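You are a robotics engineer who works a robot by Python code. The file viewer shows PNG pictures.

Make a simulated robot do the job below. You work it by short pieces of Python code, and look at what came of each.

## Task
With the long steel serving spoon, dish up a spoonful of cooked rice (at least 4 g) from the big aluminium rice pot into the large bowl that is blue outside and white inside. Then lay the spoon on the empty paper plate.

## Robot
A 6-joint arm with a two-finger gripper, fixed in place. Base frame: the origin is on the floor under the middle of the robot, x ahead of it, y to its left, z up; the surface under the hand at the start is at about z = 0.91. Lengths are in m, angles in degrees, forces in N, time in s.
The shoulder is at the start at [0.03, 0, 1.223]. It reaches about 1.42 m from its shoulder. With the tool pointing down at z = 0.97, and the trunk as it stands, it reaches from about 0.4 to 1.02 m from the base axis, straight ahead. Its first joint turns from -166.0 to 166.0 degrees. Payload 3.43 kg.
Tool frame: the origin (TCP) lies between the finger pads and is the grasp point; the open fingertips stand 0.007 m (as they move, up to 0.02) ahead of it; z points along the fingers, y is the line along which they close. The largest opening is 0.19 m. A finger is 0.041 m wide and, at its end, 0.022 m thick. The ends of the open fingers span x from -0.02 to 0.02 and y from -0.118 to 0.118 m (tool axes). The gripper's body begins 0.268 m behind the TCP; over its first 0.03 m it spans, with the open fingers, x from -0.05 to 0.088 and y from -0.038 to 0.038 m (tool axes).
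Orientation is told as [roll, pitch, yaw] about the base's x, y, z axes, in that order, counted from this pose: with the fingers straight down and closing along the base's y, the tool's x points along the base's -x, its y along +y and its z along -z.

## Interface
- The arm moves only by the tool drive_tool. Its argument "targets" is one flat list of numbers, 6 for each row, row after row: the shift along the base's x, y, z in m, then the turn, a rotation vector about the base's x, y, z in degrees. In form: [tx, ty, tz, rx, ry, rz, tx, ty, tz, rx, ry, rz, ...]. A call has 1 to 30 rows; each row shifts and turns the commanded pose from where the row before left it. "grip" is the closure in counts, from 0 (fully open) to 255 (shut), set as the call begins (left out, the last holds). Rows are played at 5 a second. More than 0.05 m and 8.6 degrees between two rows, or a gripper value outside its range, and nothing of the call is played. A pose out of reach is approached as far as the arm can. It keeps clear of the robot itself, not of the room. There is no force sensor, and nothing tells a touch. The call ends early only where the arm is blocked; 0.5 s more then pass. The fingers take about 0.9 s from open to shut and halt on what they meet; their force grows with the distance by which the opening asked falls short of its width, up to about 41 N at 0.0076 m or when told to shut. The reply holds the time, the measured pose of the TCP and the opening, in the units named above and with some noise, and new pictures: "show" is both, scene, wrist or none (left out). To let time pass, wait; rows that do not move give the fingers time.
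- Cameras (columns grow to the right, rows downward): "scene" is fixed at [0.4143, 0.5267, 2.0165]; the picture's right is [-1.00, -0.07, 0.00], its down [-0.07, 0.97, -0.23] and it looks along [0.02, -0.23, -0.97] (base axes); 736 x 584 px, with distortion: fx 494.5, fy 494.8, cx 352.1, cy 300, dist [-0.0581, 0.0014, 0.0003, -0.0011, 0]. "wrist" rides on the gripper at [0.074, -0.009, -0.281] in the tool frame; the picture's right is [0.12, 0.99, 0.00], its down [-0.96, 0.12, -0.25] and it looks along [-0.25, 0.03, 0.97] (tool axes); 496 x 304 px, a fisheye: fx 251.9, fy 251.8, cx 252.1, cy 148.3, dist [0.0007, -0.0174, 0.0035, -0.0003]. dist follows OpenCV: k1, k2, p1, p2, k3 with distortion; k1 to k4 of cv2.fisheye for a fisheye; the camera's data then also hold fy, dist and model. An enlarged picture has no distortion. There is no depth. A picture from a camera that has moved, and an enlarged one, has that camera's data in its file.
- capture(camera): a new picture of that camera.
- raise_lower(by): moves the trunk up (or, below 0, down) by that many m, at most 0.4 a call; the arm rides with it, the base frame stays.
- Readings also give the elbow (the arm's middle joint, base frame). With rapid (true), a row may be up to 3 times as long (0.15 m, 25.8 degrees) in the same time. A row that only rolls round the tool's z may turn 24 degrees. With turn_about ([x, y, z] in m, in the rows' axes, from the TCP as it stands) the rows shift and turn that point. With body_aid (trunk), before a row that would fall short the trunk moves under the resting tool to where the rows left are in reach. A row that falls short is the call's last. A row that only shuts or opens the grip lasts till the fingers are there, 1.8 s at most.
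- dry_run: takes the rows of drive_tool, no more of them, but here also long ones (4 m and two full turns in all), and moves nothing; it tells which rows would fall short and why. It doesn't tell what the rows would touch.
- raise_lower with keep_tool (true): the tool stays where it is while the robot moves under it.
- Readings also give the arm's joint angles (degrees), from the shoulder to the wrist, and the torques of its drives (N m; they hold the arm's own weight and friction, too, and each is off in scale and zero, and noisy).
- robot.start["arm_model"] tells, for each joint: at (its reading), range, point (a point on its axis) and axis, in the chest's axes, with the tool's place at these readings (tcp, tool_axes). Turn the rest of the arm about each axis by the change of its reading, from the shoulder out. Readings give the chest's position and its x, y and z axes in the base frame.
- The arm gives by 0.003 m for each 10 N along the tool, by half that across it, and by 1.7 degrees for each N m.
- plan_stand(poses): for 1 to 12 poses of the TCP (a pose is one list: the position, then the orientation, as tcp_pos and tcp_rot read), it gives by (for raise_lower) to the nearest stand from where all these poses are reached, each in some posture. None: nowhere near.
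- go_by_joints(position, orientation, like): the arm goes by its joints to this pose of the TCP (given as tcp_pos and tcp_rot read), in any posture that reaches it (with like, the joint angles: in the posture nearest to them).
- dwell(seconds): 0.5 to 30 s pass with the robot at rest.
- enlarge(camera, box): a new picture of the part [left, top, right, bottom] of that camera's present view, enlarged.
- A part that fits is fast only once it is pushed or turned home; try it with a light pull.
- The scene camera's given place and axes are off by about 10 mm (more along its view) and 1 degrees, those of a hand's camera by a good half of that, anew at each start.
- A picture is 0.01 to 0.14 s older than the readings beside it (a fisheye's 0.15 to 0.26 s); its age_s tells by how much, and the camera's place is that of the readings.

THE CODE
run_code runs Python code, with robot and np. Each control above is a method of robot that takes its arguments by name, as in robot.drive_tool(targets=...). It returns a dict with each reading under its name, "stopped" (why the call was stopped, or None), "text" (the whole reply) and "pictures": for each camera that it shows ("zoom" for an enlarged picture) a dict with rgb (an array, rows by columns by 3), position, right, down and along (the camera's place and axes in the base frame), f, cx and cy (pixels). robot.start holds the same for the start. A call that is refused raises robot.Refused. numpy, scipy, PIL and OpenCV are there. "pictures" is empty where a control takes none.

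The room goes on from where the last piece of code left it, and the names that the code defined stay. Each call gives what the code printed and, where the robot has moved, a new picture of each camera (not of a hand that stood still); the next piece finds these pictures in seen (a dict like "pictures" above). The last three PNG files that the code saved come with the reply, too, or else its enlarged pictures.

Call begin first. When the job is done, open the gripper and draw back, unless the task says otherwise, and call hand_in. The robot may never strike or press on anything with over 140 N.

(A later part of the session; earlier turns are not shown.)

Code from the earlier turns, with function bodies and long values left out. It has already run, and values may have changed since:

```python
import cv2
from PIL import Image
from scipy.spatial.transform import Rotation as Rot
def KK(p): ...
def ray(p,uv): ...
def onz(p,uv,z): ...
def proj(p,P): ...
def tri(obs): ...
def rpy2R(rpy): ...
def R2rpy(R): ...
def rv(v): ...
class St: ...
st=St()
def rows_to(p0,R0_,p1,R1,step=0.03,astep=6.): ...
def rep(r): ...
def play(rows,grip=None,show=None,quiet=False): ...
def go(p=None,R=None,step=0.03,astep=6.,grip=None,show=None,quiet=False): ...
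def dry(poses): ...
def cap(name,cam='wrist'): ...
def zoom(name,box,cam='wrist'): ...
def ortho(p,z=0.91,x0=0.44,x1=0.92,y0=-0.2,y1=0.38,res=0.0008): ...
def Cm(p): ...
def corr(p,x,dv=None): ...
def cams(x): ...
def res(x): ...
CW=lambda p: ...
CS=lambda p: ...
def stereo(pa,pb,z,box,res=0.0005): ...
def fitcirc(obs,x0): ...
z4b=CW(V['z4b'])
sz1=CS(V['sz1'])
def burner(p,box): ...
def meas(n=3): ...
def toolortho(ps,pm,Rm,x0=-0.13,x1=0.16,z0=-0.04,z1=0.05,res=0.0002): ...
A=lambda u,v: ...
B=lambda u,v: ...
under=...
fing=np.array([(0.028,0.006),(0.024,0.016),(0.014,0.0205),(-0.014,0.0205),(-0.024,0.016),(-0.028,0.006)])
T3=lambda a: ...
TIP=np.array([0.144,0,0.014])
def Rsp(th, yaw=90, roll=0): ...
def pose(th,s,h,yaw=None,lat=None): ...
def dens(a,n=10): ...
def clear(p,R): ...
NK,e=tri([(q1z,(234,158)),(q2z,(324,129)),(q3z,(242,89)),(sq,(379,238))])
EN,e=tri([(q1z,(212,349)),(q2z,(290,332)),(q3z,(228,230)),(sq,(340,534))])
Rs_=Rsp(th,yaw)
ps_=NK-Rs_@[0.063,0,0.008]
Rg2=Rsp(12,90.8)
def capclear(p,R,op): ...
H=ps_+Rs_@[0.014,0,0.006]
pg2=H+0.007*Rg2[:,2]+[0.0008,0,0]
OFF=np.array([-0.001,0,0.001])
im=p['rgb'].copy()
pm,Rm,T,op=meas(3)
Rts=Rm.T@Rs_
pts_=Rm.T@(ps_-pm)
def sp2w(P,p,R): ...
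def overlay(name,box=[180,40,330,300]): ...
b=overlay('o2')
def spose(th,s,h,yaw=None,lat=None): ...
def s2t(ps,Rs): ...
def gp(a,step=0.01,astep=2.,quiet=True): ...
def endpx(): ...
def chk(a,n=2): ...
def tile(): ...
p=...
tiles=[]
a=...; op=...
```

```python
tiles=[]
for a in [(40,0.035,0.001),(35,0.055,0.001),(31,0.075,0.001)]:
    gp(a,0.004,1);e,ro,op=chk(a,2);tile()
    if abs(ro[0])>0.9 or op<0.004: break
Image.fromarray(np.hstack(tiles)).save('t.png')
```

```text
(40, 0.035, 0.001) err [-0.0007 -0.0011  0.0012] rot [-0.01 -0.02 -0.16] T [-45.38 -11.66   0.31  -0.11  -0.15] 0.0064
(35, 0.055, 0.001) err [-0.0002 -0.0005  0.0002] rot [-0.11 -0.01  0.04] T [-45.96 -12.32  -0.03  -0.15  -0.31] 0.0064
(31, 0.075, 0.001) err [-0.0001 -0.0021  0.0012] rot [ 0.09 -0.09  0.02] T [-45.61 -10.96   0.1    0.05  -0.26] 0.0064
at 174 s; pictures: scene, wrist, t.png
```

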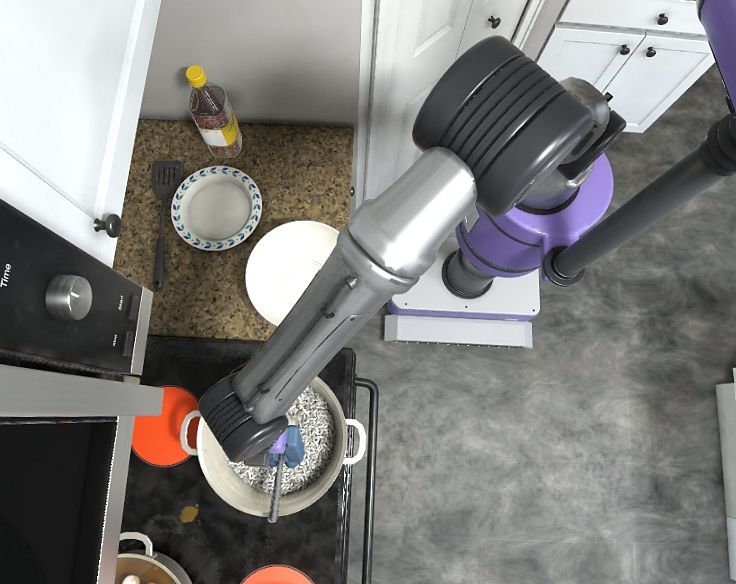

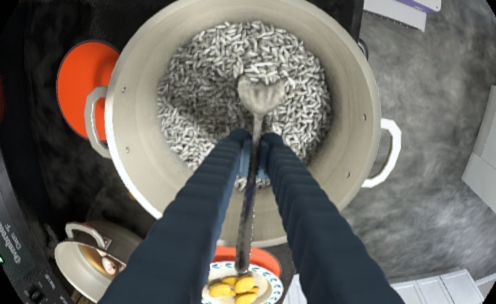

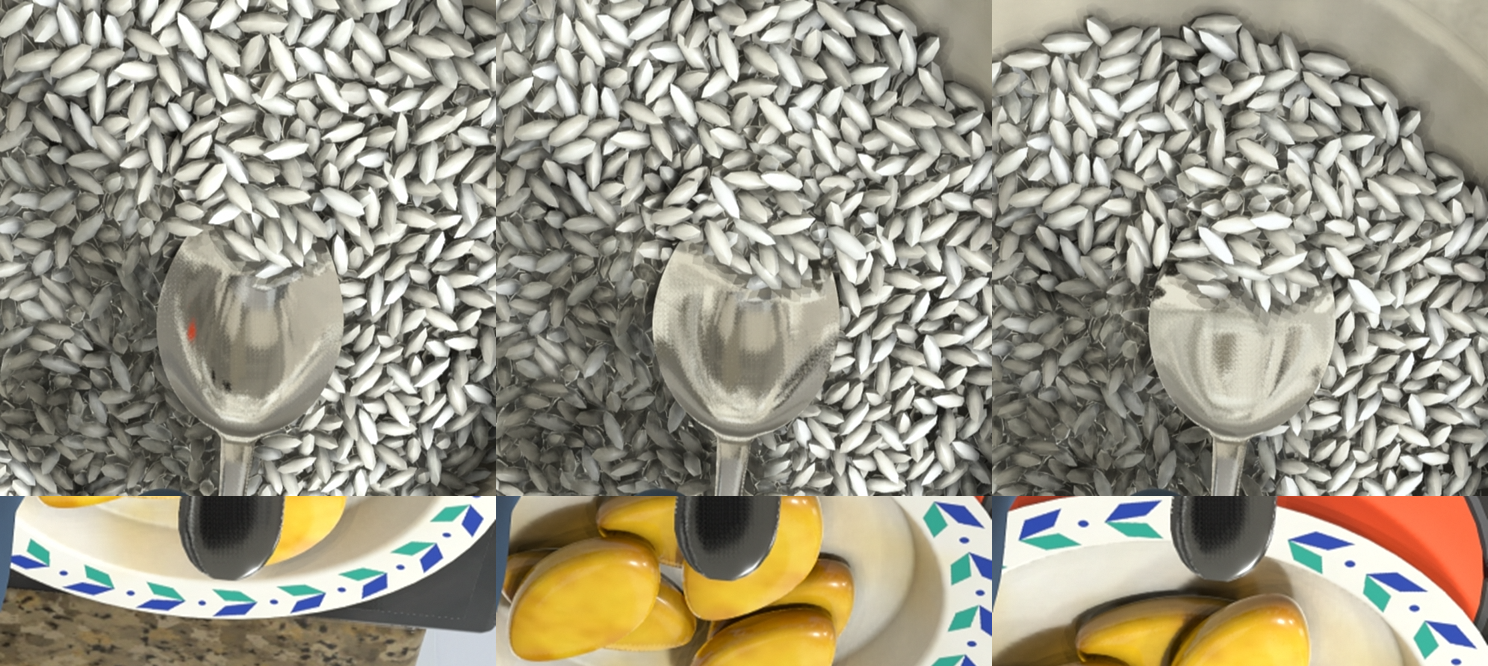

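```python
tiles=[]
for a in [(29,0.09,0.0),(27,0.103,0.0),(25.5,0.112,0.001)]:
    print(clear(*spose(*a))[:2])
    gp(a,0.004,1);e,ro,op=chk(a,2);tile()
    if abs(ro[0])>0.9 or op<0.004: break
Image.fromarray(np.hstack(tiles)).save('t.png')
```

```text
[0.017, 0.032]
(29, 0.09, 0.0) err [-0.0001 -0.0014  0.0007] rot [-0.01  0.11 -0.04] T [-45.9  -11.92  -0.06  -0.07  -0.13] 0.0064
[0.016, 0.019]
(27, 0.103, 0.0) err [-0.0007 -0.0012  0.0011] rot [ 0.09 -0.09 -0.07] T [-47.22 -11.32  -0.09   0.11  -0.08] 0.0064
[0.016, 0.01]
(25.5, 0.112, 0.001) err [-0.0015  0.0001  0.0009] rot [-0.01 -0.08 -0.07] T [-46.22 -11.36  -0.32   0.48  -0.16] 0.0064
at 185 s; pictures: scene, wrist, t.png
```

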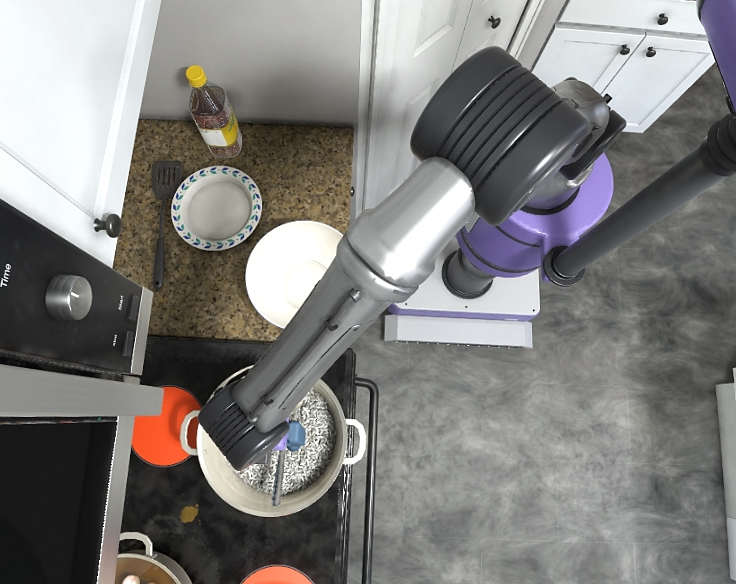

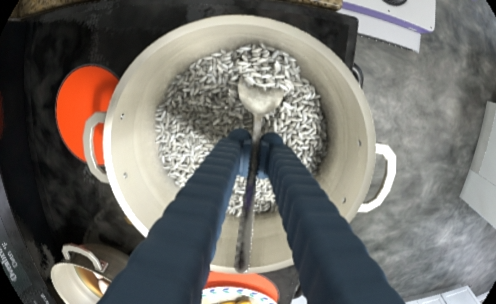

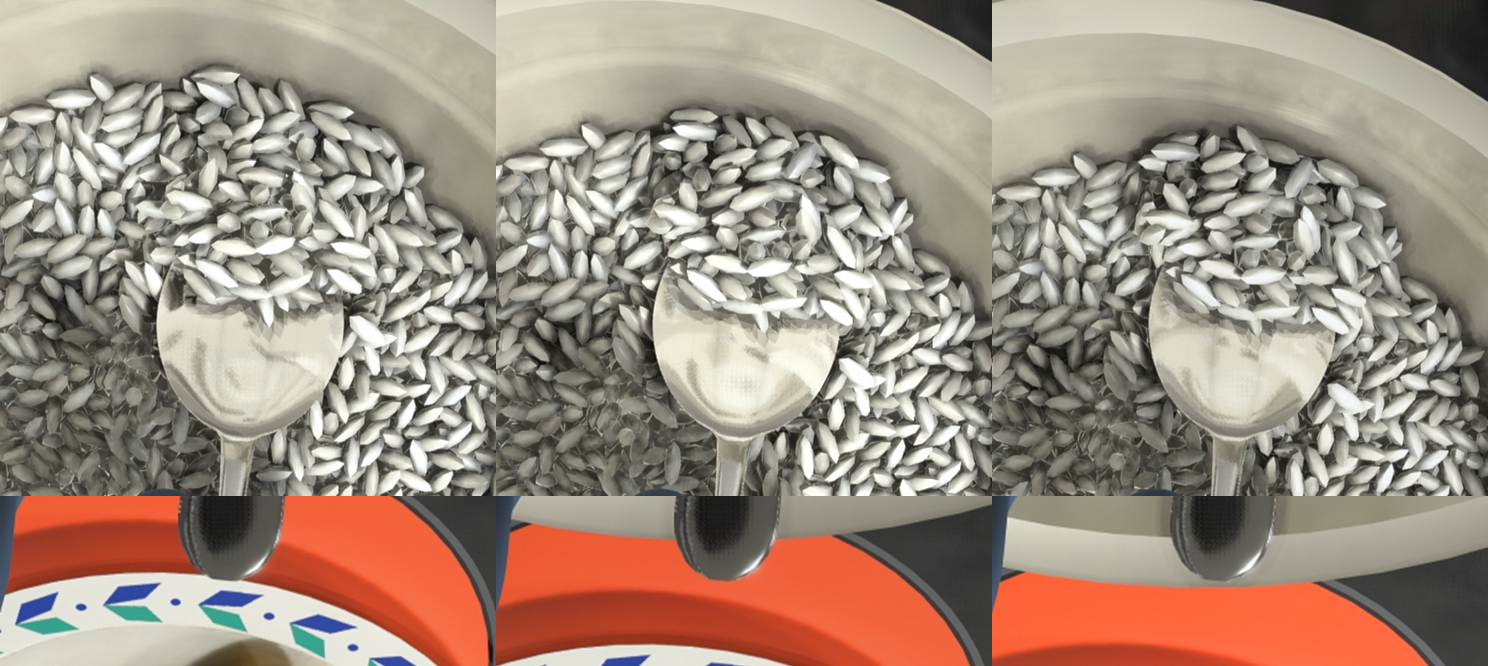

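```python
tiles=[]
for a in [(20,0.114,0.022),(14,0.115,0.05),(6,0.11,0.09)]:
    print(clear(*spose(*a))[:2])
    gp(a,0.004,1);e,ro,op=chk(a,1);tile()
    if abs(ro[0])>0.9 or op<0.004: break
Image.fromarray(np.hstack(tiles)).save('t.png')
```

```text
[0.011, 0.011]
(20, 0.114, 0.022) err [-0.0004 -0.0006  0.0005] rot [ 0.19 -0.07 -0.06] T [-50.23 -12.58   0.05   0.    -0.07] 0.0064
[0.012, 0.014]
(14, 0.115, 0.05) err [-0.0015 -0.0019 -0.0001] rot [-0.12 -0.25 -0.23] T [-51.16 -12.9   -0.28   0.27  -0.08] 0.0064
[0.018, 0.024]
(6, 0.11, 0.09) err [-0.0014 -0.001   0.0006] rot [-0.01  0.06  0.13] T [-54.45 -13.86  -0.34   0.6   -0.23] 0.0064
at 196 s; pictures: scene, wrist, t.png
```

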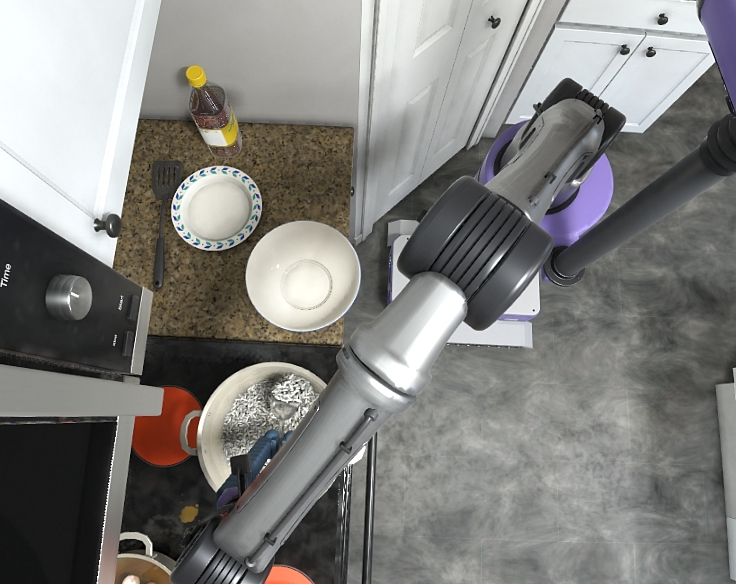

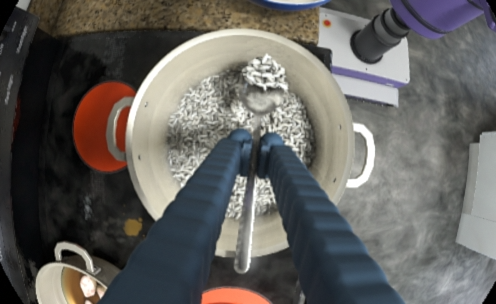

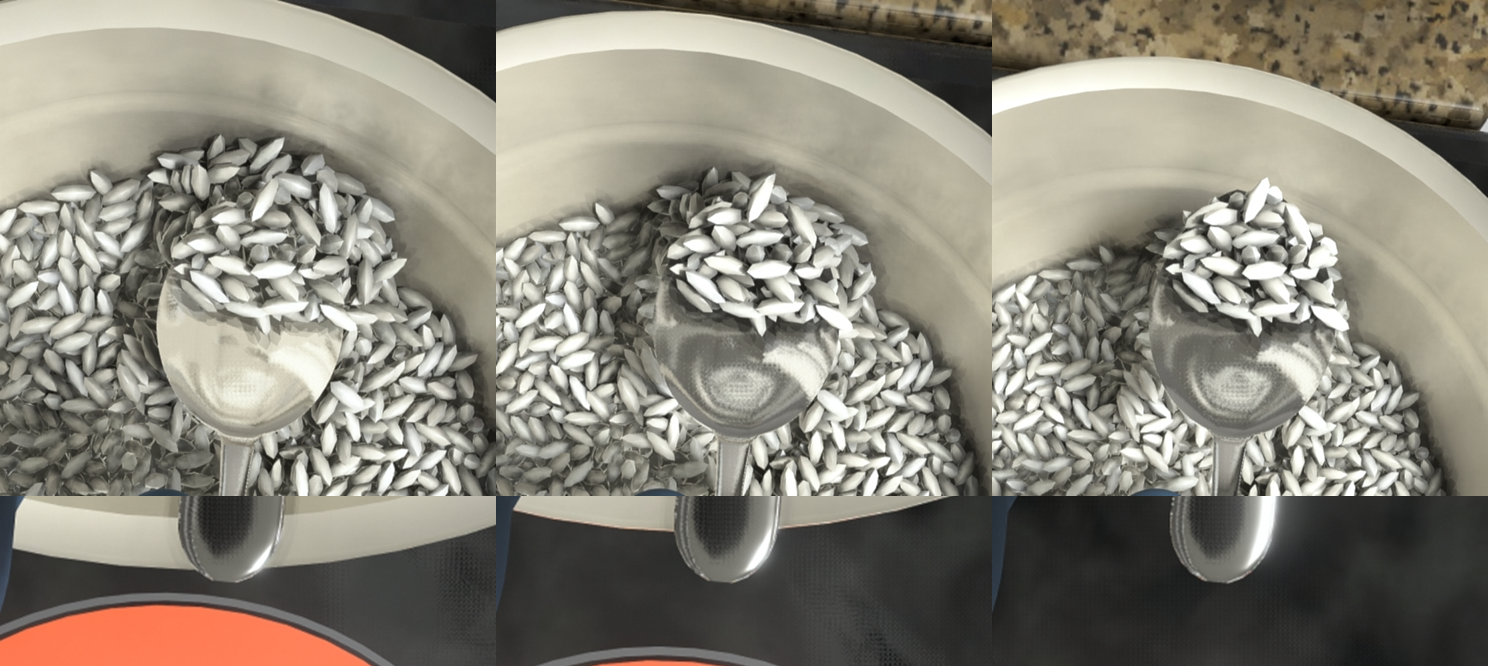

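```python
a=(-3,0.085,0.15)
p,R=s2t(*spose(*a));print(p,(p+T3(fing)@R.T)[:,2].min(),p-.415*R[:,2]);dry([(p,R)])
gp(a,0.005,1,False)
robot.dwell(seconds=2)
h1=CW(zoom('h1',[225,35,305,125]))
zoom('hs',[230,360,340,460],'scene')
```

```text
[0.5521 0.6307 1.0926] 1.0682470702753535 [0.5526 0.7974 1.4727]
every row is in reach
t 198.6 tcp [0.5509, 0.6308, 1.0945] [-0.1, 23.7, 89.9] open 0.0064 stopped None 
  J [-56.9, 60.7, 0.0, 33.5, -13.2, 105.4, -34.3] T [1.6, -60.35, 0.39, -13.63, -0.32, 0.86, -0.25] elbow [0.3132, 0.4363, 1.4616]
at 201 s; pictures: scene, wrist, 333_zoom.png, 334_zoom.png
```

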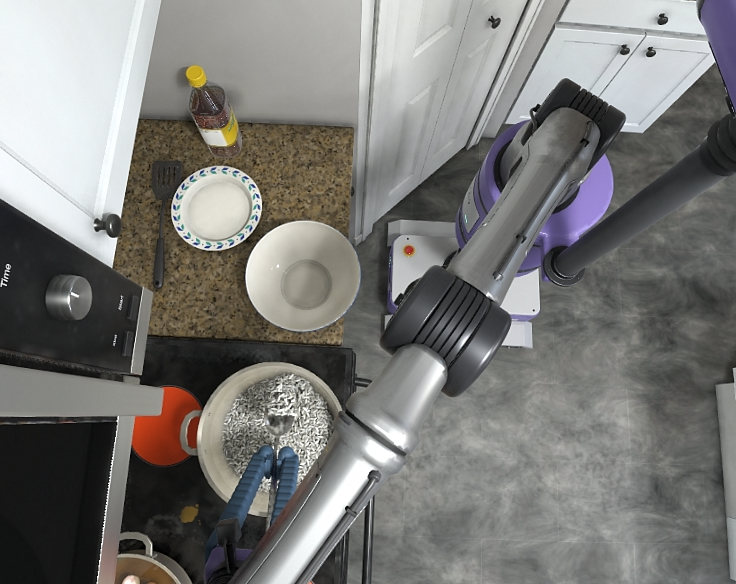

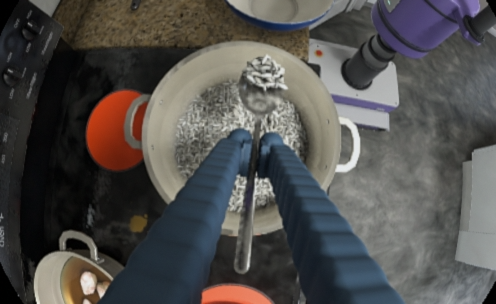

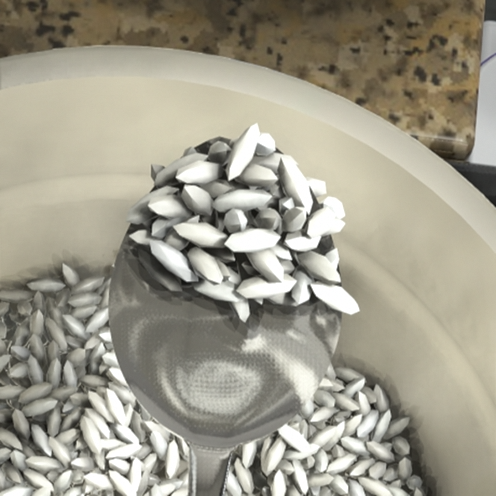

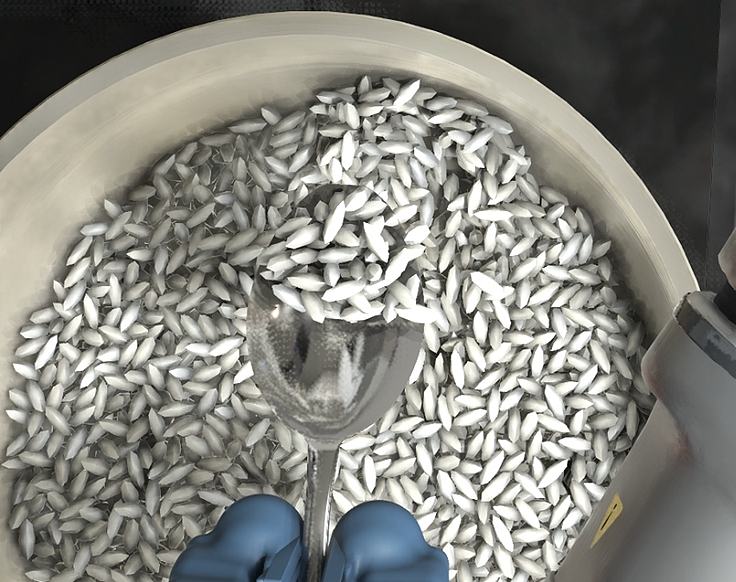

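```python
BC=np.array([0.5337,0.2495])
def tp(th,tip,yaw=90,roll=0):
    Rs=Rsp(th,yaw,roll);return s2t(np.array(tip)-Rs@TIP,Rs)
def gt(th,tip,yaw=90,roll=0,step=0.01,astep=2.,quiet=True):
    p,R=tp(th,tip,yaw,roll);return go(p-OFF,R,step=step,astep=astep,quiet=quiet)
tip0=sp2w(TIP,st.p+OFF,st.R)[0];print(tip0)
seq=[(-3,[0.536,0.49,1.102]),(-3,[0.534,0.23,1.102]),(15,[0.534,0.225,1.03]),(35,[0.534,0.23,0.985]),(55,[0.534,0.24,0.965]),(80,[0.534,0.25,0.965])]
for th,t in seq:
    p,R=tp(th,t);print(th,p,'finger low',(p+T3(fing)@R.T)[:,2].min().round(3),'end',sp2w([-0.1245,0,0.008],p,R)[0],'wrist',p-.415*R[:,2],'cam',p+R@[0.1,0,-0.27])
dry([tp(*a) for a in seq])
gt(*seq[0],step=0.005)
p,R=tp(*seq[1]);d=p-OFF-st.p
w=np.sin(np.linspace(0,np.pi,32)[1:-1]);w/=w.sum()
play([list(d*k)+[0,0,0] for k in w])
zoom('h2',[225,35,305,125])
```

```text
[0.5524 0.5044 1.0967]
-3 [0.5357 0.6163 1.098 ] finger low 1.074 end [0.536  0.7584 1.0939] wrist [0.5362 0.783  1.478 ] cam [0.5357 0.6332 1.3854]
-3 [0.5337 0.3563 1.098 ] finger low 1.074 end [0.534  0.4984 1.0939] wrist [0.5342 0.523  1.478 ] cam [0.5337 0.3732 1.3854]
15 [0.5337 0.3463 1.0652] finger low 1.043 end [0.534  0.4828 1.1053] wrist [0.5342 0.3874 1.4782] cam [0.5337 0.2736 1.3438]
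35 [0.5337 0.332  1.0596] finger low 1.036 end [0.534  0.4465 1.1439] wrist [0.5342 0.2294 1.4617] cam [0.5337 0.1683 1.2965]
55 [0.5337 0.3103 1.07  ] finger low 1.043 end [0.534  0.3891 1.1884] wrist [0.5342 0.0764 1.4127] cam [0.5337 0.0755 1.2366]
80 [0.5337 0.2694 1.0898] finger low 1.061 end [0.534  0.2907 1.2305] wrist [ 0.5342 -0.0875  1.3016] cam [ 0.5337 -0.0139  1.1416]
every row is in reach
t 208.1 tcp [0.5325, 0.3575, 1.1001] [0.1, 23.5, 89.9] open 0.0064 stopped None 
  J [-46.2, 32.0, 0.0, 91.6, -16.7, 74.5, -36.6] T [-0.35, -41.64, -0.07, -12.45, -0.73, 0.74, -0.09] elbow [0.2667, 0.2463, 1.6805]
at 208 s; pictures: scene, wrist, 339_zoom.png
```

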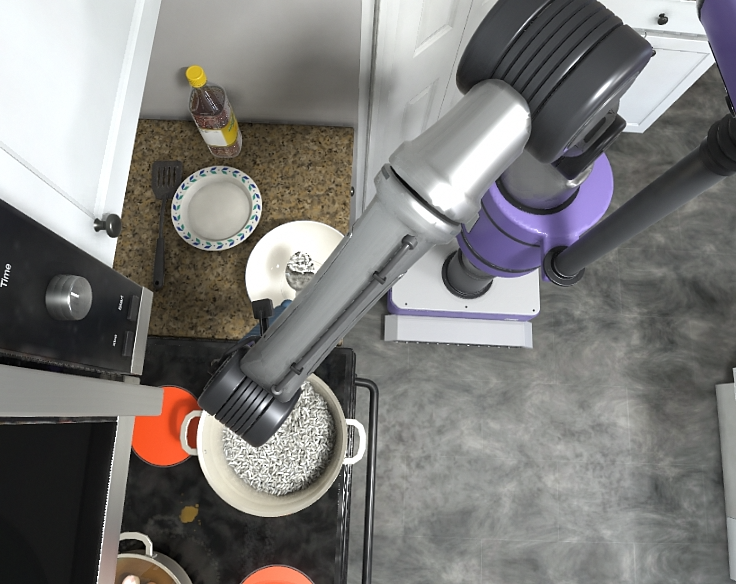

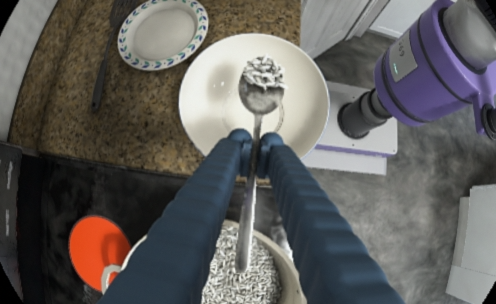

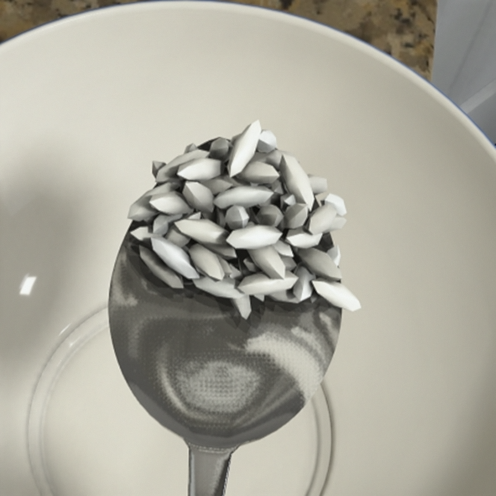

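```python
tiles=[]
gt(15,[0.534,0.228,1.03],step=0.008,astep=2)
gt(35,[0.534,0.238,0.985],step=0.008,astep=2)
gt(55,[0.534,0.255,0.965],step=0.008,astep=2)
robot.dwell(seconds=1);tiles.append(zoom('h',[205,15,325,135])['rgb'])
gt(72,[0.534,0.27,0.968],step=0.008,astep=2,quiet=False)
robot.dwell(seconds=2);tiles.append(zoom('h',[205,15,325,135])['rgb'])
Image.fromarray(np.hstack(tiles)).save('t.png')
```

```text
t 218.6 tcp [0.5343, 0.3056, 1.0913] [0.5, -51.4, 89.4] open 0.0064 stopped None 
  J [2.1, 24.9, 0.0, 130.1, 69.6, 56.5, -149.2] T [-0.06, -34.26, -0.38, -6.38, 0.72, 1.47, -0.05] elbow [0.3075, -0.0087, 1.7226]
at 221 s; pictures: scene, wrist, t.png
```

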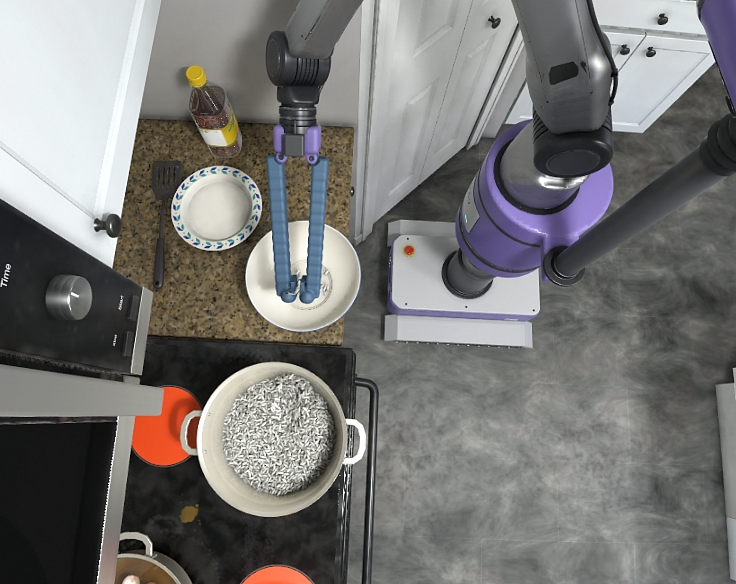

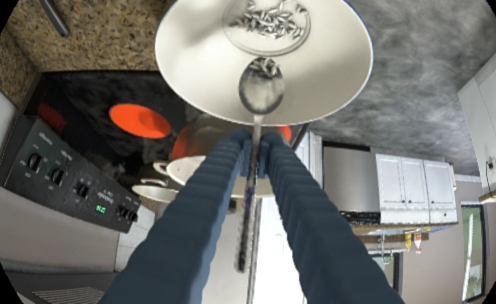

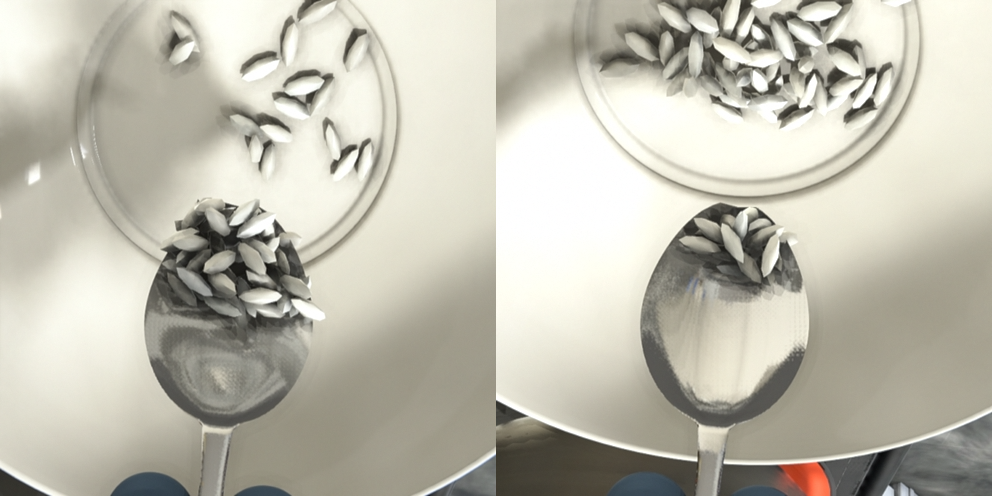

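```python
seq=[(82,[0.534,0.30,0.972]),(95,[0.534,0.322,0.978])]
for th,t in seq:
    p,R=tp(th,t);print(th,p,'wrist',p-.415*R[:,2],'cam',p+R@[0.1,0,-0.27],'belly',sp2w([0.11,0,0.03],p,R))
r=dry([tp(*a) for a in seq])
if 'every row' in r['text']:
    tiles=[]
    gt(*seq[0],step=0.008,astep=2);robot.dwell(seconds=1);tiles.append(zoom('h',[205,15,325,135])['rgb'])
    gt(*seq[1],step=0.008,astep=2,quiet=False);robot.dwell(seconds=2);tiles.append(zoom('h',[205,15,325,135])['rgb'])
    Image.fromarray(np.hstack(tiles)).save('t.png')
```

```text
82 [0.5337 0.315  1.0974] wrist [ 0.5342 -0.0491  1.2966] cam [0.5337 0.0301 1.1393] belly [[0.534  0.3206 1.0034]]
95 [0.5337 0.3084 1.1036] wrist [ 0.5342 -0.0911  1.2158] cam [0.5337 0.0214 1.0803] belly [[0.534  0.335  1.0133]]
every row is in reach
t 225.0 tcp [0.5326, 0.3072, 1.1044] [0.4, -74.1, 89.6] open 0.0064 stopped None 
  J [10.4, 39.3, 0.0, 131.4, 77.2, 76.1, -170.5] T [-0.3, -39.61, 1.36, -3.89, 0.39, 2.09, -0.32] elbow [0.4167, -0.0719, 1.6351]
at 227 s; pictures: scene, wrist, t.png
```

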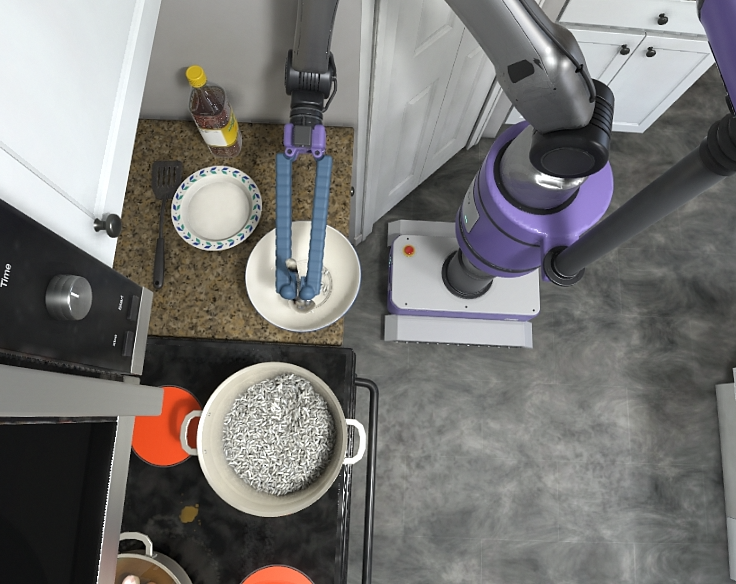

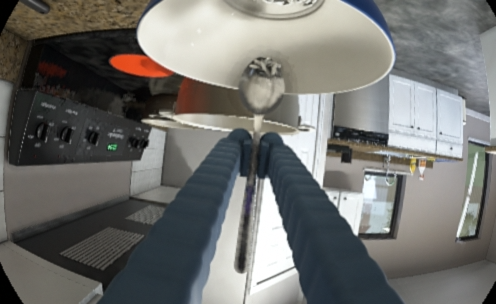

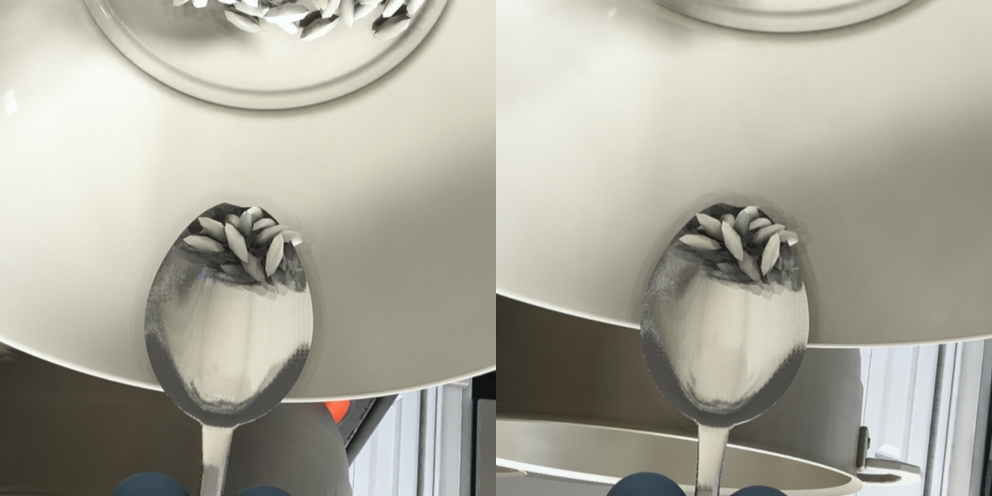

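```python
gt(90,[0.534,0.336,0.985],step=0.008,astep=2)
rows=[[0,-0.028,0,0,0,0],[0,0.028,0,0,0,0]]*3
r=play(rows)
robot.dwell(seconds=1);zoom('h',[205,15,325,135])
```

```text
t 229.9 tcp [0.533, 0.3324, 1.1124] [0.7, -69.4, 89.3] open 0.0064 stopped None 
  J [6.3, 34.5, 0.0, 131.9, 78.8, 71.4, -165.5] T [-1.45, -36.66, 0.65, -5.35, 0.58, 2.1, 0.11] elbow [0.3873, -0.04, 1.6689]
at 231 s; pictures: scene, wrist, 361_zoom.png
```

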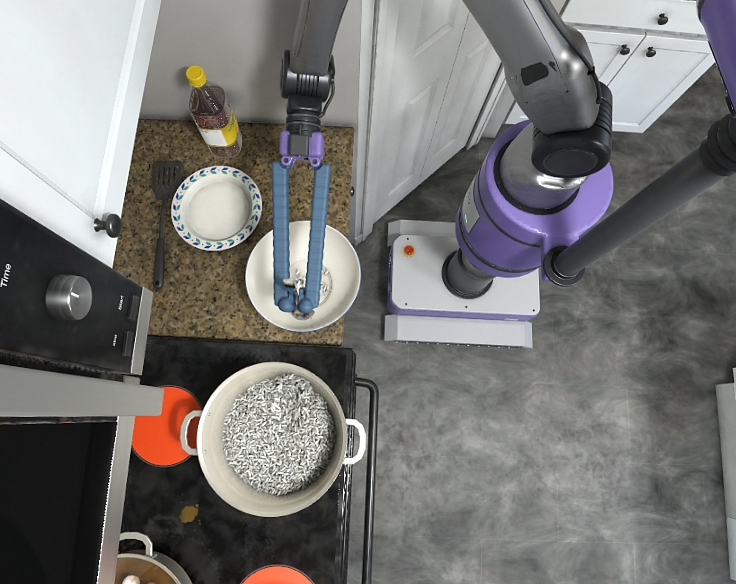

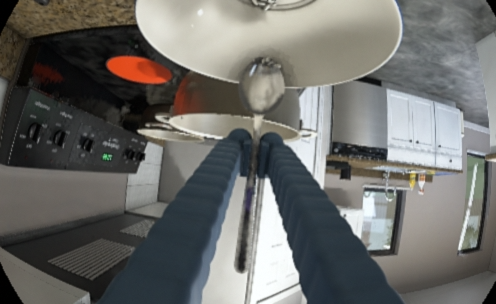

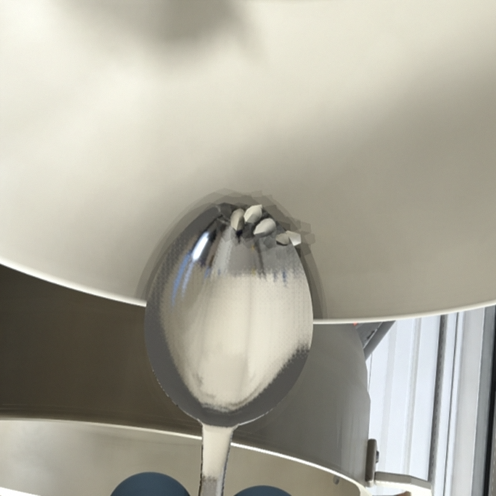

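```python
rows=[[0,-0.036,0,0,0,0],[0,0.036,0,0,0,0]]*4
r=play(rows)
robot.dwell(seconds=1);a=zoom('h',[205,15,325,135])['rgb']
gt(70,[0.534,0.31,1.0],step=0.01,astep=3)
gt(30,[0.534,0.30,1.06],step=0.01,astep=3,quiet=False)
robot.dwell(seconds=0.5)
p=CW(cap('b1'));uv=proj(p,[BC[0],BC[1],0.928]);print(uv)
b=zoom('bz',[uv[0]-50,max(0,uv[1]-50),uv[0]+50,uv[1]+50])['rgb']
Image.fromarray(np.hstack([a,b])).save('t.png')
```

```text
t 233.4 tcp [0.5332, 0.3328, 1.1136] [0.9, -69.5, 89.1] open 0.0064 stopped None 
  J [6.3, 34.3, 0.0, 131.8, 78.8, 71.5, -165.2] T [-0.66, -36.85, 0.54, -4.56, 0.52, 1.99, -0.21] elbow [0.3846, -0.0386, 1.6689]
t 240.2 tcp [0.5321, 0.4085, 1.1253] [0.2, -9.7, 89.8] open 0.0064 stopped None 
  J [-33.9, 19.0, 0.0, 106.1, 10.5, 50.0, -62.3] T [-1.01, -32.75, -0.03, -12.53, 0.13, -0.14, -0.18] elbow [0.2181, 0.1272, 1.7461]
[263.4134  28.0459]
at 241 s; pictures: scene, wrist, t.png
```

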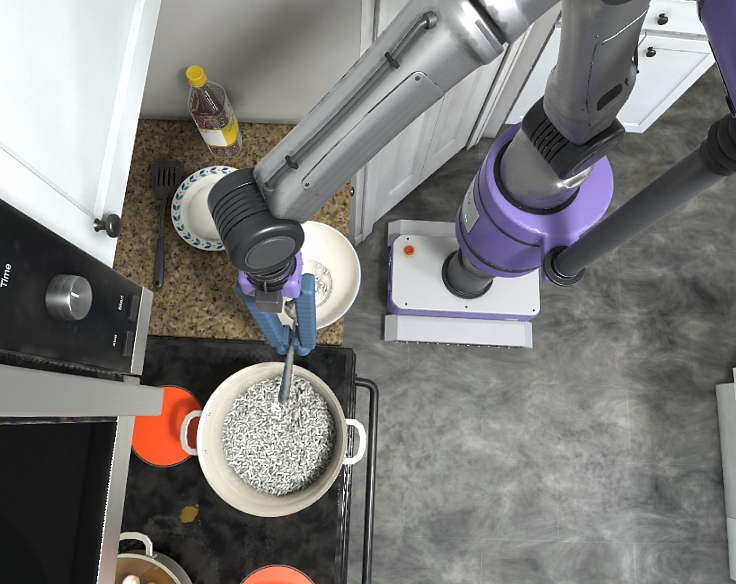

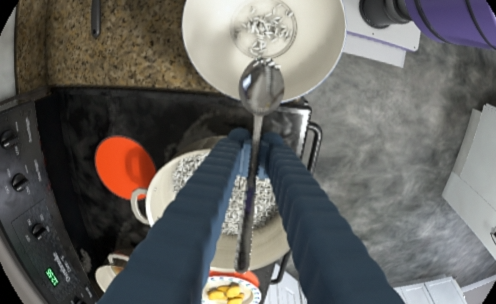

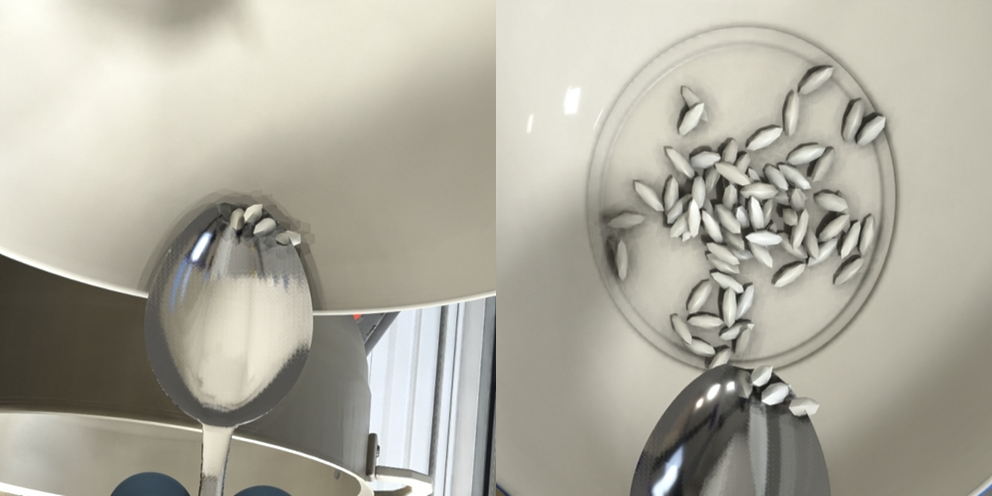

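```python
print('plate floor',fitcirc([(sz1,[(208,240),(360,240),(285,176),(283,317)]),(z4b,[(172,255),(228,192),(235,325)])],[.76,.07,.915,.077]))
PL=np.array([0.7636,0.0698]);ZF=0.914
def plpose(th,s,h,yaw):
    Rs=Rsp(th,yaw);hd=np.array([-np.cos(np.radians(yaw)),-np.sin(np.radians(yaw))])
    lo=(T3(under)@Rs.T)[:,2].min();t=Rs@TIP;xy=PL+s*hd-t[:2]
    return s2t(np.array([xy[0],xy[1],ZF+h-lo]),Rs)
for yw in [170,174]:
    seq=[(np.array([0.545,0.25,1.13]),tp(5,[0,0,0],90)[1]),(np.array([0.57,0.15,1.11]),tp(5,[0,0,0],yw)[1]),plpose(5,-0.02,0.08,yw),plpose(5,0.08,0.04,yw),plpose(5,0.08,0.001,yw)]
    for p,R in seq: print(p,'finger low',(p+T3(fing)@R.T)[:,2].min().round(4),'end',sp2w([-0.1245,0,0.008],p,R)[0],'wrist',p-.415*R[:,2],'cam',p+R@[0.1,0,-0.30])
    dry(seq)
```

```text
plate floor (array([0.7627, 0.0698, 0.9144, 0.0774]), np.float64(0.0008512263670111125))
[0.545 0.25  1.13 ] finger low 1.1065 end [0.5453 0.3914 1.1458] wrist [0.5455 0.3622 1.5295] cam [0.5451 0.2348 1.4459]
[0.57 0.15 1.11] finger low 1.0865 end [0.4309 0.1749 1.1258] wrist [0.4596 0.17   1.5095] cam [0.585  0.1475 1.4259]
[0.6201 0.0947 1.0202] finger low 0.9967 end [0.481  0.1196 1.036 ] wrist [0.5097 0.1147 1.4197] cam [0.6351 0.0922 1.3361]
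[0.7186 0.0774 0.9802] finger low 0.9567 end [0.5795 0.1023 0.996 ] wrist [0.6082 0.0974 1.3797] cam [0.7336 0.0749 1.2961]
[0.7186 0.0774 0.9412] finger low 0.9177 end [0.5795 0.1023 0.957 ] wrist [0.6082 0.0974 1.3407] cam [0.7336 0.0749 1.2571]
every row is in reach
[0.545 0.25  1.13 ] finger low 1.1065 end [0.5453 0.3914 1.1458] wrist [0.5455 0.3622 1.5295] cam [0.5451 0.2348 1.4459]
[0.57 0.15 1.11] finger low 1.0865 end [0.4295 0.1651 1.1258] wrist [0.4585 0.1622 1.5095] cam [0.5851 0.1485 1.4259]
[0.6188 0.0847 1.0202] finger low 0.9967 end [0.4782 0.0998 1.036 ] wrist [0.5072 0.0969 1.4197] cam [0.6339 0.0832 1.3361]
[0.7182 0.0742 0.9802] finger low 0.9567 end [0.5777 0.0893 0.996 ] wrist [0.6067 0.0865 1.3797] cam [0.7333 0.0728 1.2961]
[0.7182 0.0742 0.9412] finger low 0.9177 end [0.5777 0.0893 0.957 ] wrist [0.6067 0.0865 1.3407] cam [0.7333 0.0728 1.2571]
every row is in reach
at 241 s; pictures: scene, wrist
```

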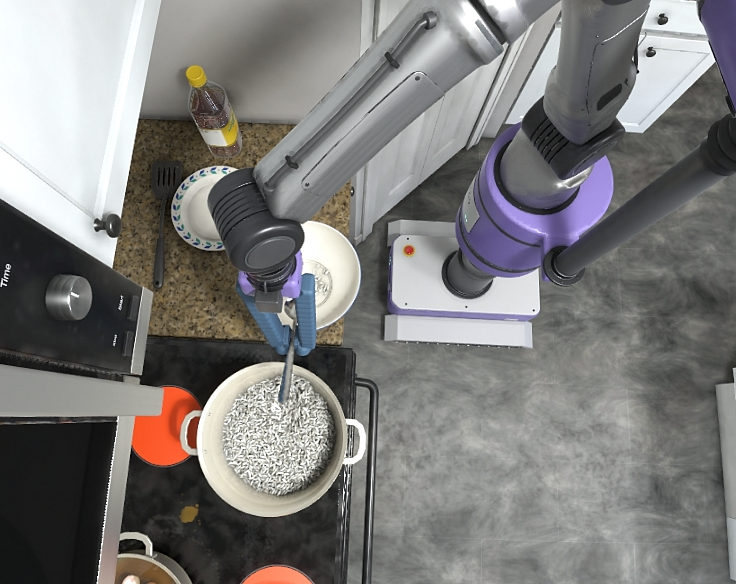

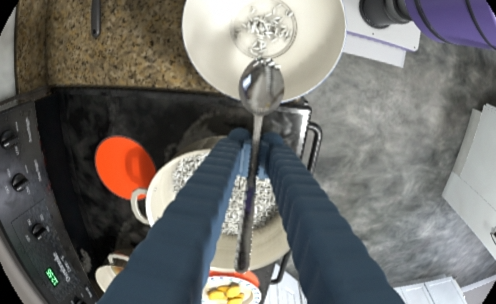

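```python
yw=174
go([0.54,0.36,1.13],tp(5,[0,0,0],90)[1],step=0.015,astep=3,quiet=True)
go([0.545,0.25,1.13],step=0.015,quiet=True)
go([0.56,0.14,1.11],tp(5,[0,0,0],yw)[1],step=0.015,astep=4,quiet=True)
go([0.58,0.08,1.08],step=0.015,quiet=True)
p,R=plpose(5,-0.02,0.08,yw);go(p-OFF,R,step=0.012,quiet=True)
p,R=plpose(5,0.08,0.035,yw);go(p-OFF,R,step=0.012)
pm,Rm,T,op=meas(2);print(pm,p,T)
Image.fromarray(overlay('o3',[160,20,350,300])).save('ra.png')
zoom('sp1',[130,110,380,350],'scene')
```

```text
t 255.8 tcp [0.7168, 0.0775, 0.9746] [-0.1, 15.7, 173.7] open 0.0064 stopped None 
  J [-8.9, 27.6, 0.0, 118.6, -12.7, 19.0, -153.4] T [0.97, -37.33, 0.69, -10.02, 0.13, -0.52, -0.27] elbow [0.3276, 0.0462, 1.7058]
[0.7168 0.0777 0.9746] [0.7182 0.0742 0.9752] [  0.195 -36.885   0.535  -8.97   -0.08   -0.705  -0.135]
at 257 s; pictures: scene, wrist, ra.png
```

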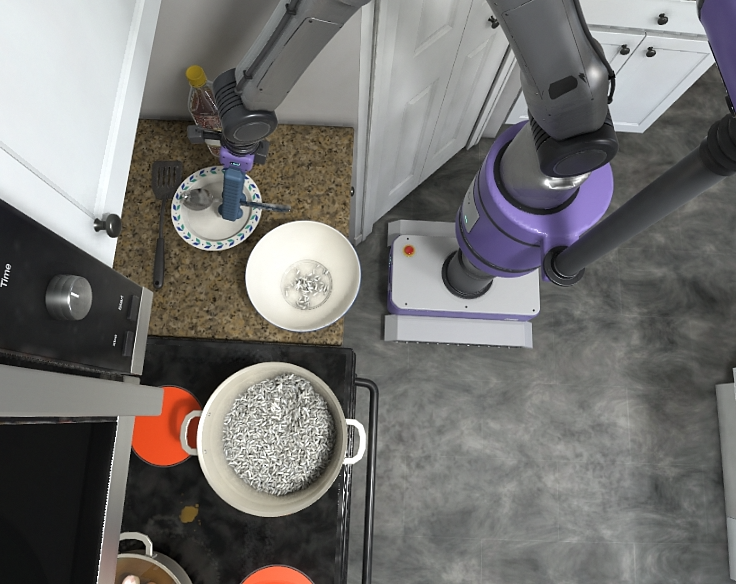

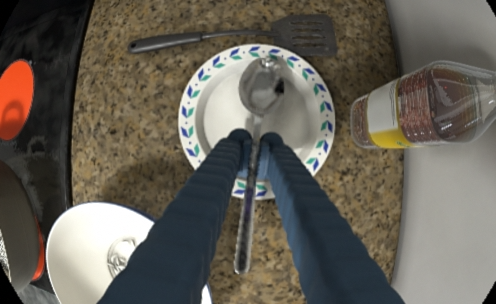

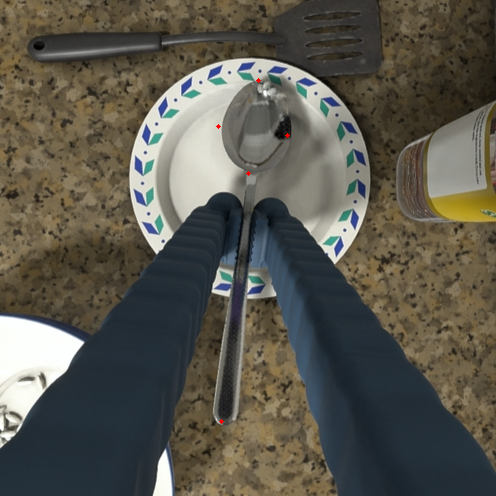

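```python
for h in [0.008,0.003,0.0005,-0.0015]:
    p,R=plpose(5,0.08,h,yw);p=p+[0,-0.002,0];go(p-OFF,R,step=0.005,quiet=True)
    pm,Rm,T,op=meas(3);print(h,(pm-p).round(4),Rot.from_matrix(Rm@R.T).as_rotvec(degrees=True).round(2),T[[1,3,5]])
    if T[1]>-35: break
zoom('sp1',[160,150,310,260],'scene')
```

```text
0.008 [-0.0003  0.0029 -0.0006] [ 0.02 -0.12 -0.15] [-37.9133  -9.45    -0.6867]
0.003 [-0.0025  0.0012 -0.0013] [ 0.02 -0.12 -0.15] [-38.2867  -8.8167  -0.8233]
0.0005 [-0.0016  0.0015 -0.0012] [ 0.02 -0.12 -0.15] [-38.2167  -8.8033  -0.6267]
-0.0015 [-0.0011  0.0018  0.0003] [ 0.1  -0.29 -0.02] [-37.12    -8.2767  -0.3467]
at 266 s; pictures: scene, wrist, 403_zoom.png
```

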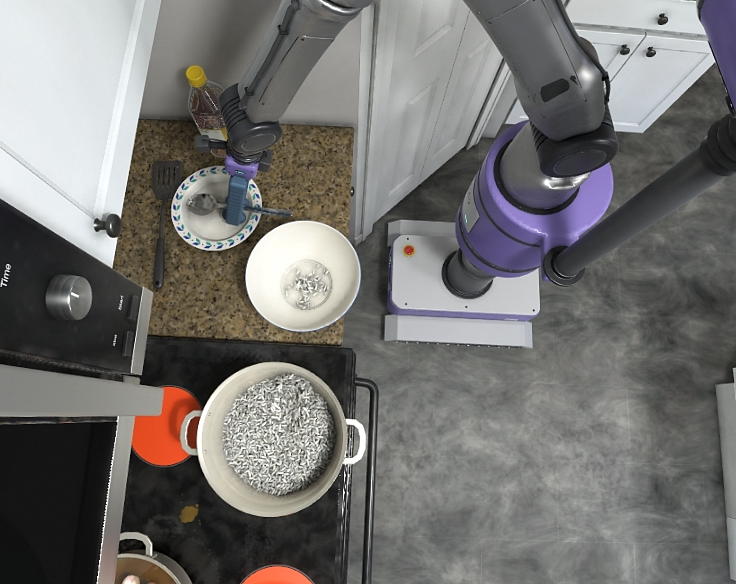

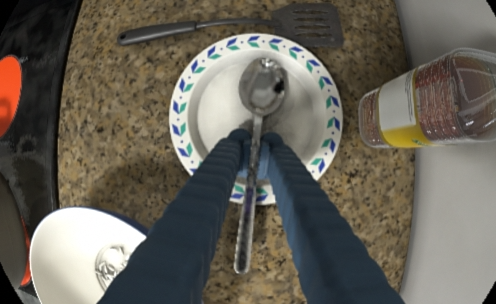

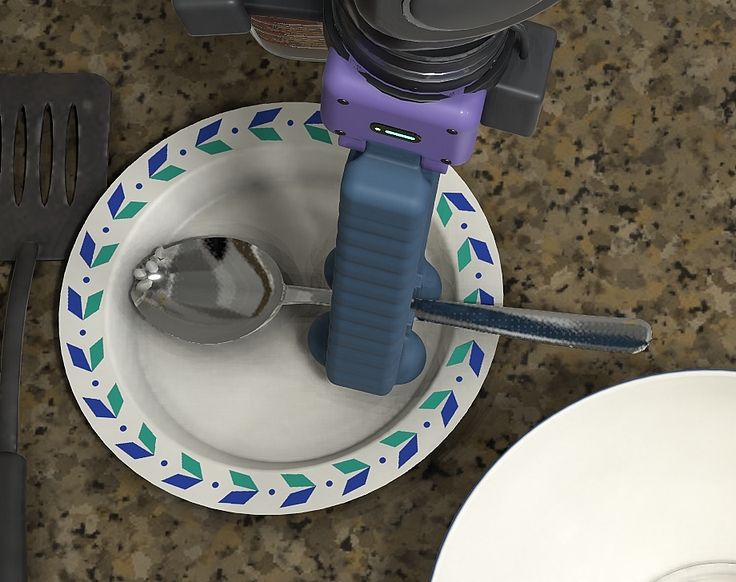

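```python
go(st.p+[0,0,0.0008],quiet=True)
go(grip=240,quiet=True);go(grip=224)
robot.dwell(seconds=1)
a=zoom('sp1',[160,150,310,260],'scene')
go(st.p-0.045*st.R[:,2],step=0.006)
robot.dwell(seconds=0.5)
zoom('rel',[160,10,350,290])
```

```text
t 268.3 tcp [0.7167, 0.0756, 0.9399] [-0.1, 15.8, 173.8] open 0.0227 stopped None 
  J [-8.7, 30.4, 0.0, 119.9, -16.1, 14.9, -150.0] T [-0.97, -37.06, 0.19, -7.5, -0.07, -0.66, -0.1] elbow [0.3551, 0.0484, 1.6929]
t 271.3 tcp [0.7042, 0.0761, 0.9825] [-0.1, 15.9, 173.8] open 0.0227 stopped None 
  J [-9.0, 26.0, 0.0, 120.1, -12.9, 18.9, -153.1] T [1.42, -34.82, -0.3, -9.6, 0.0, -0.51, -0.21] elbow [0.3176, 0.0454, 1.7162]
at 272 s; pictures: scene, wrist, 409_zoom.png, 412_zoom.png
```

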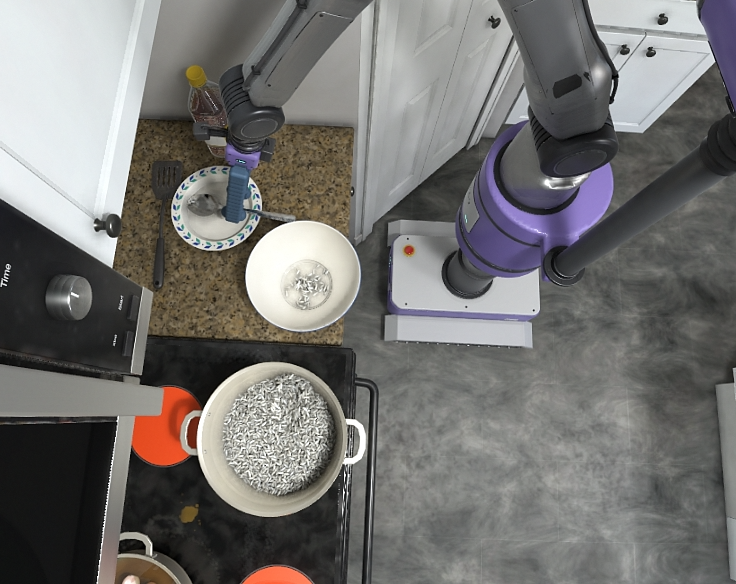

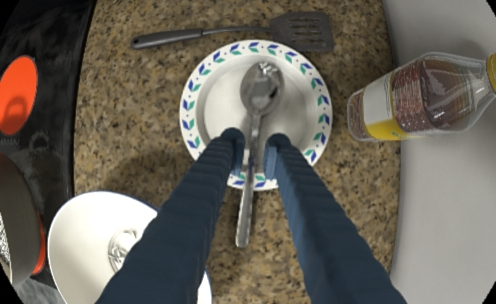

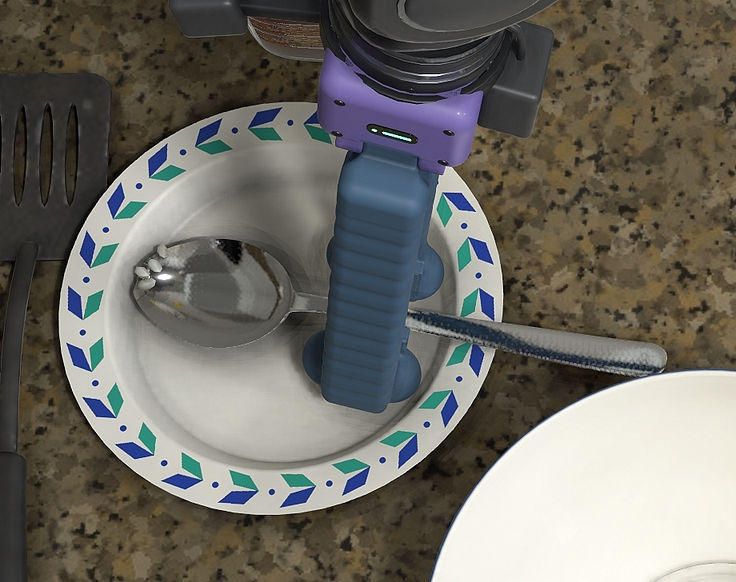

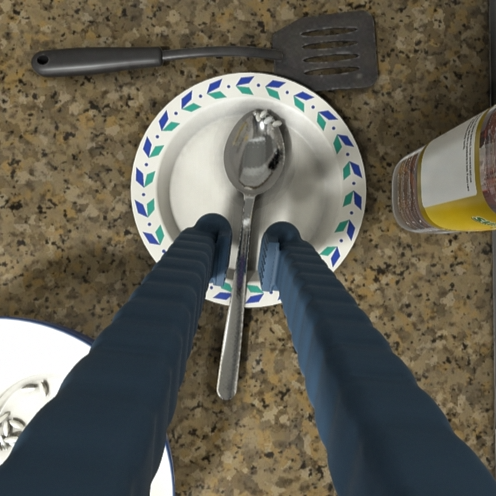

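```python
go([0.62,0.07,1.04],step=0.015,quiet=True)
go([0.54,0.08,1.16],step=0.02,quiet=True)
go([0.52,0.08,1.18],rpy2R([0,0,90]),astep=6,quiet=True)
go(grip=0)
robot.dwell(seconds=3)
zoom('f1',[130,110,380,350],'scene')
zoom('f2',[130,320,400,540],'scene')
p=CW(cap('fw'));uv=proj(p,[BC[0],BC[1],0.928]);print(uv)
zoom('f3',[uv[0]-40,uv[1]-40,uv[0]+40,uv[1]+40])
```

```text
t 280.5 tcp [0.5189, 0.0834, 1.1803] [0.1, 0.2, 90.2] open 0.1896 stopped None 
  J [-9.8, 6.1, 0.0, 115.6, -0.3, 58.4, -80.3] T [0.34, -22.48, 0.22, -11.99, 0.0, -0.22, -0.22] elbow [0.1325, 0.0169, 1.7868]
[236.6003 193.8949]
at 284 s; pictures: scene, wrist, 419_zoom.png, 420_zoom.png, 422_zoom.png
```

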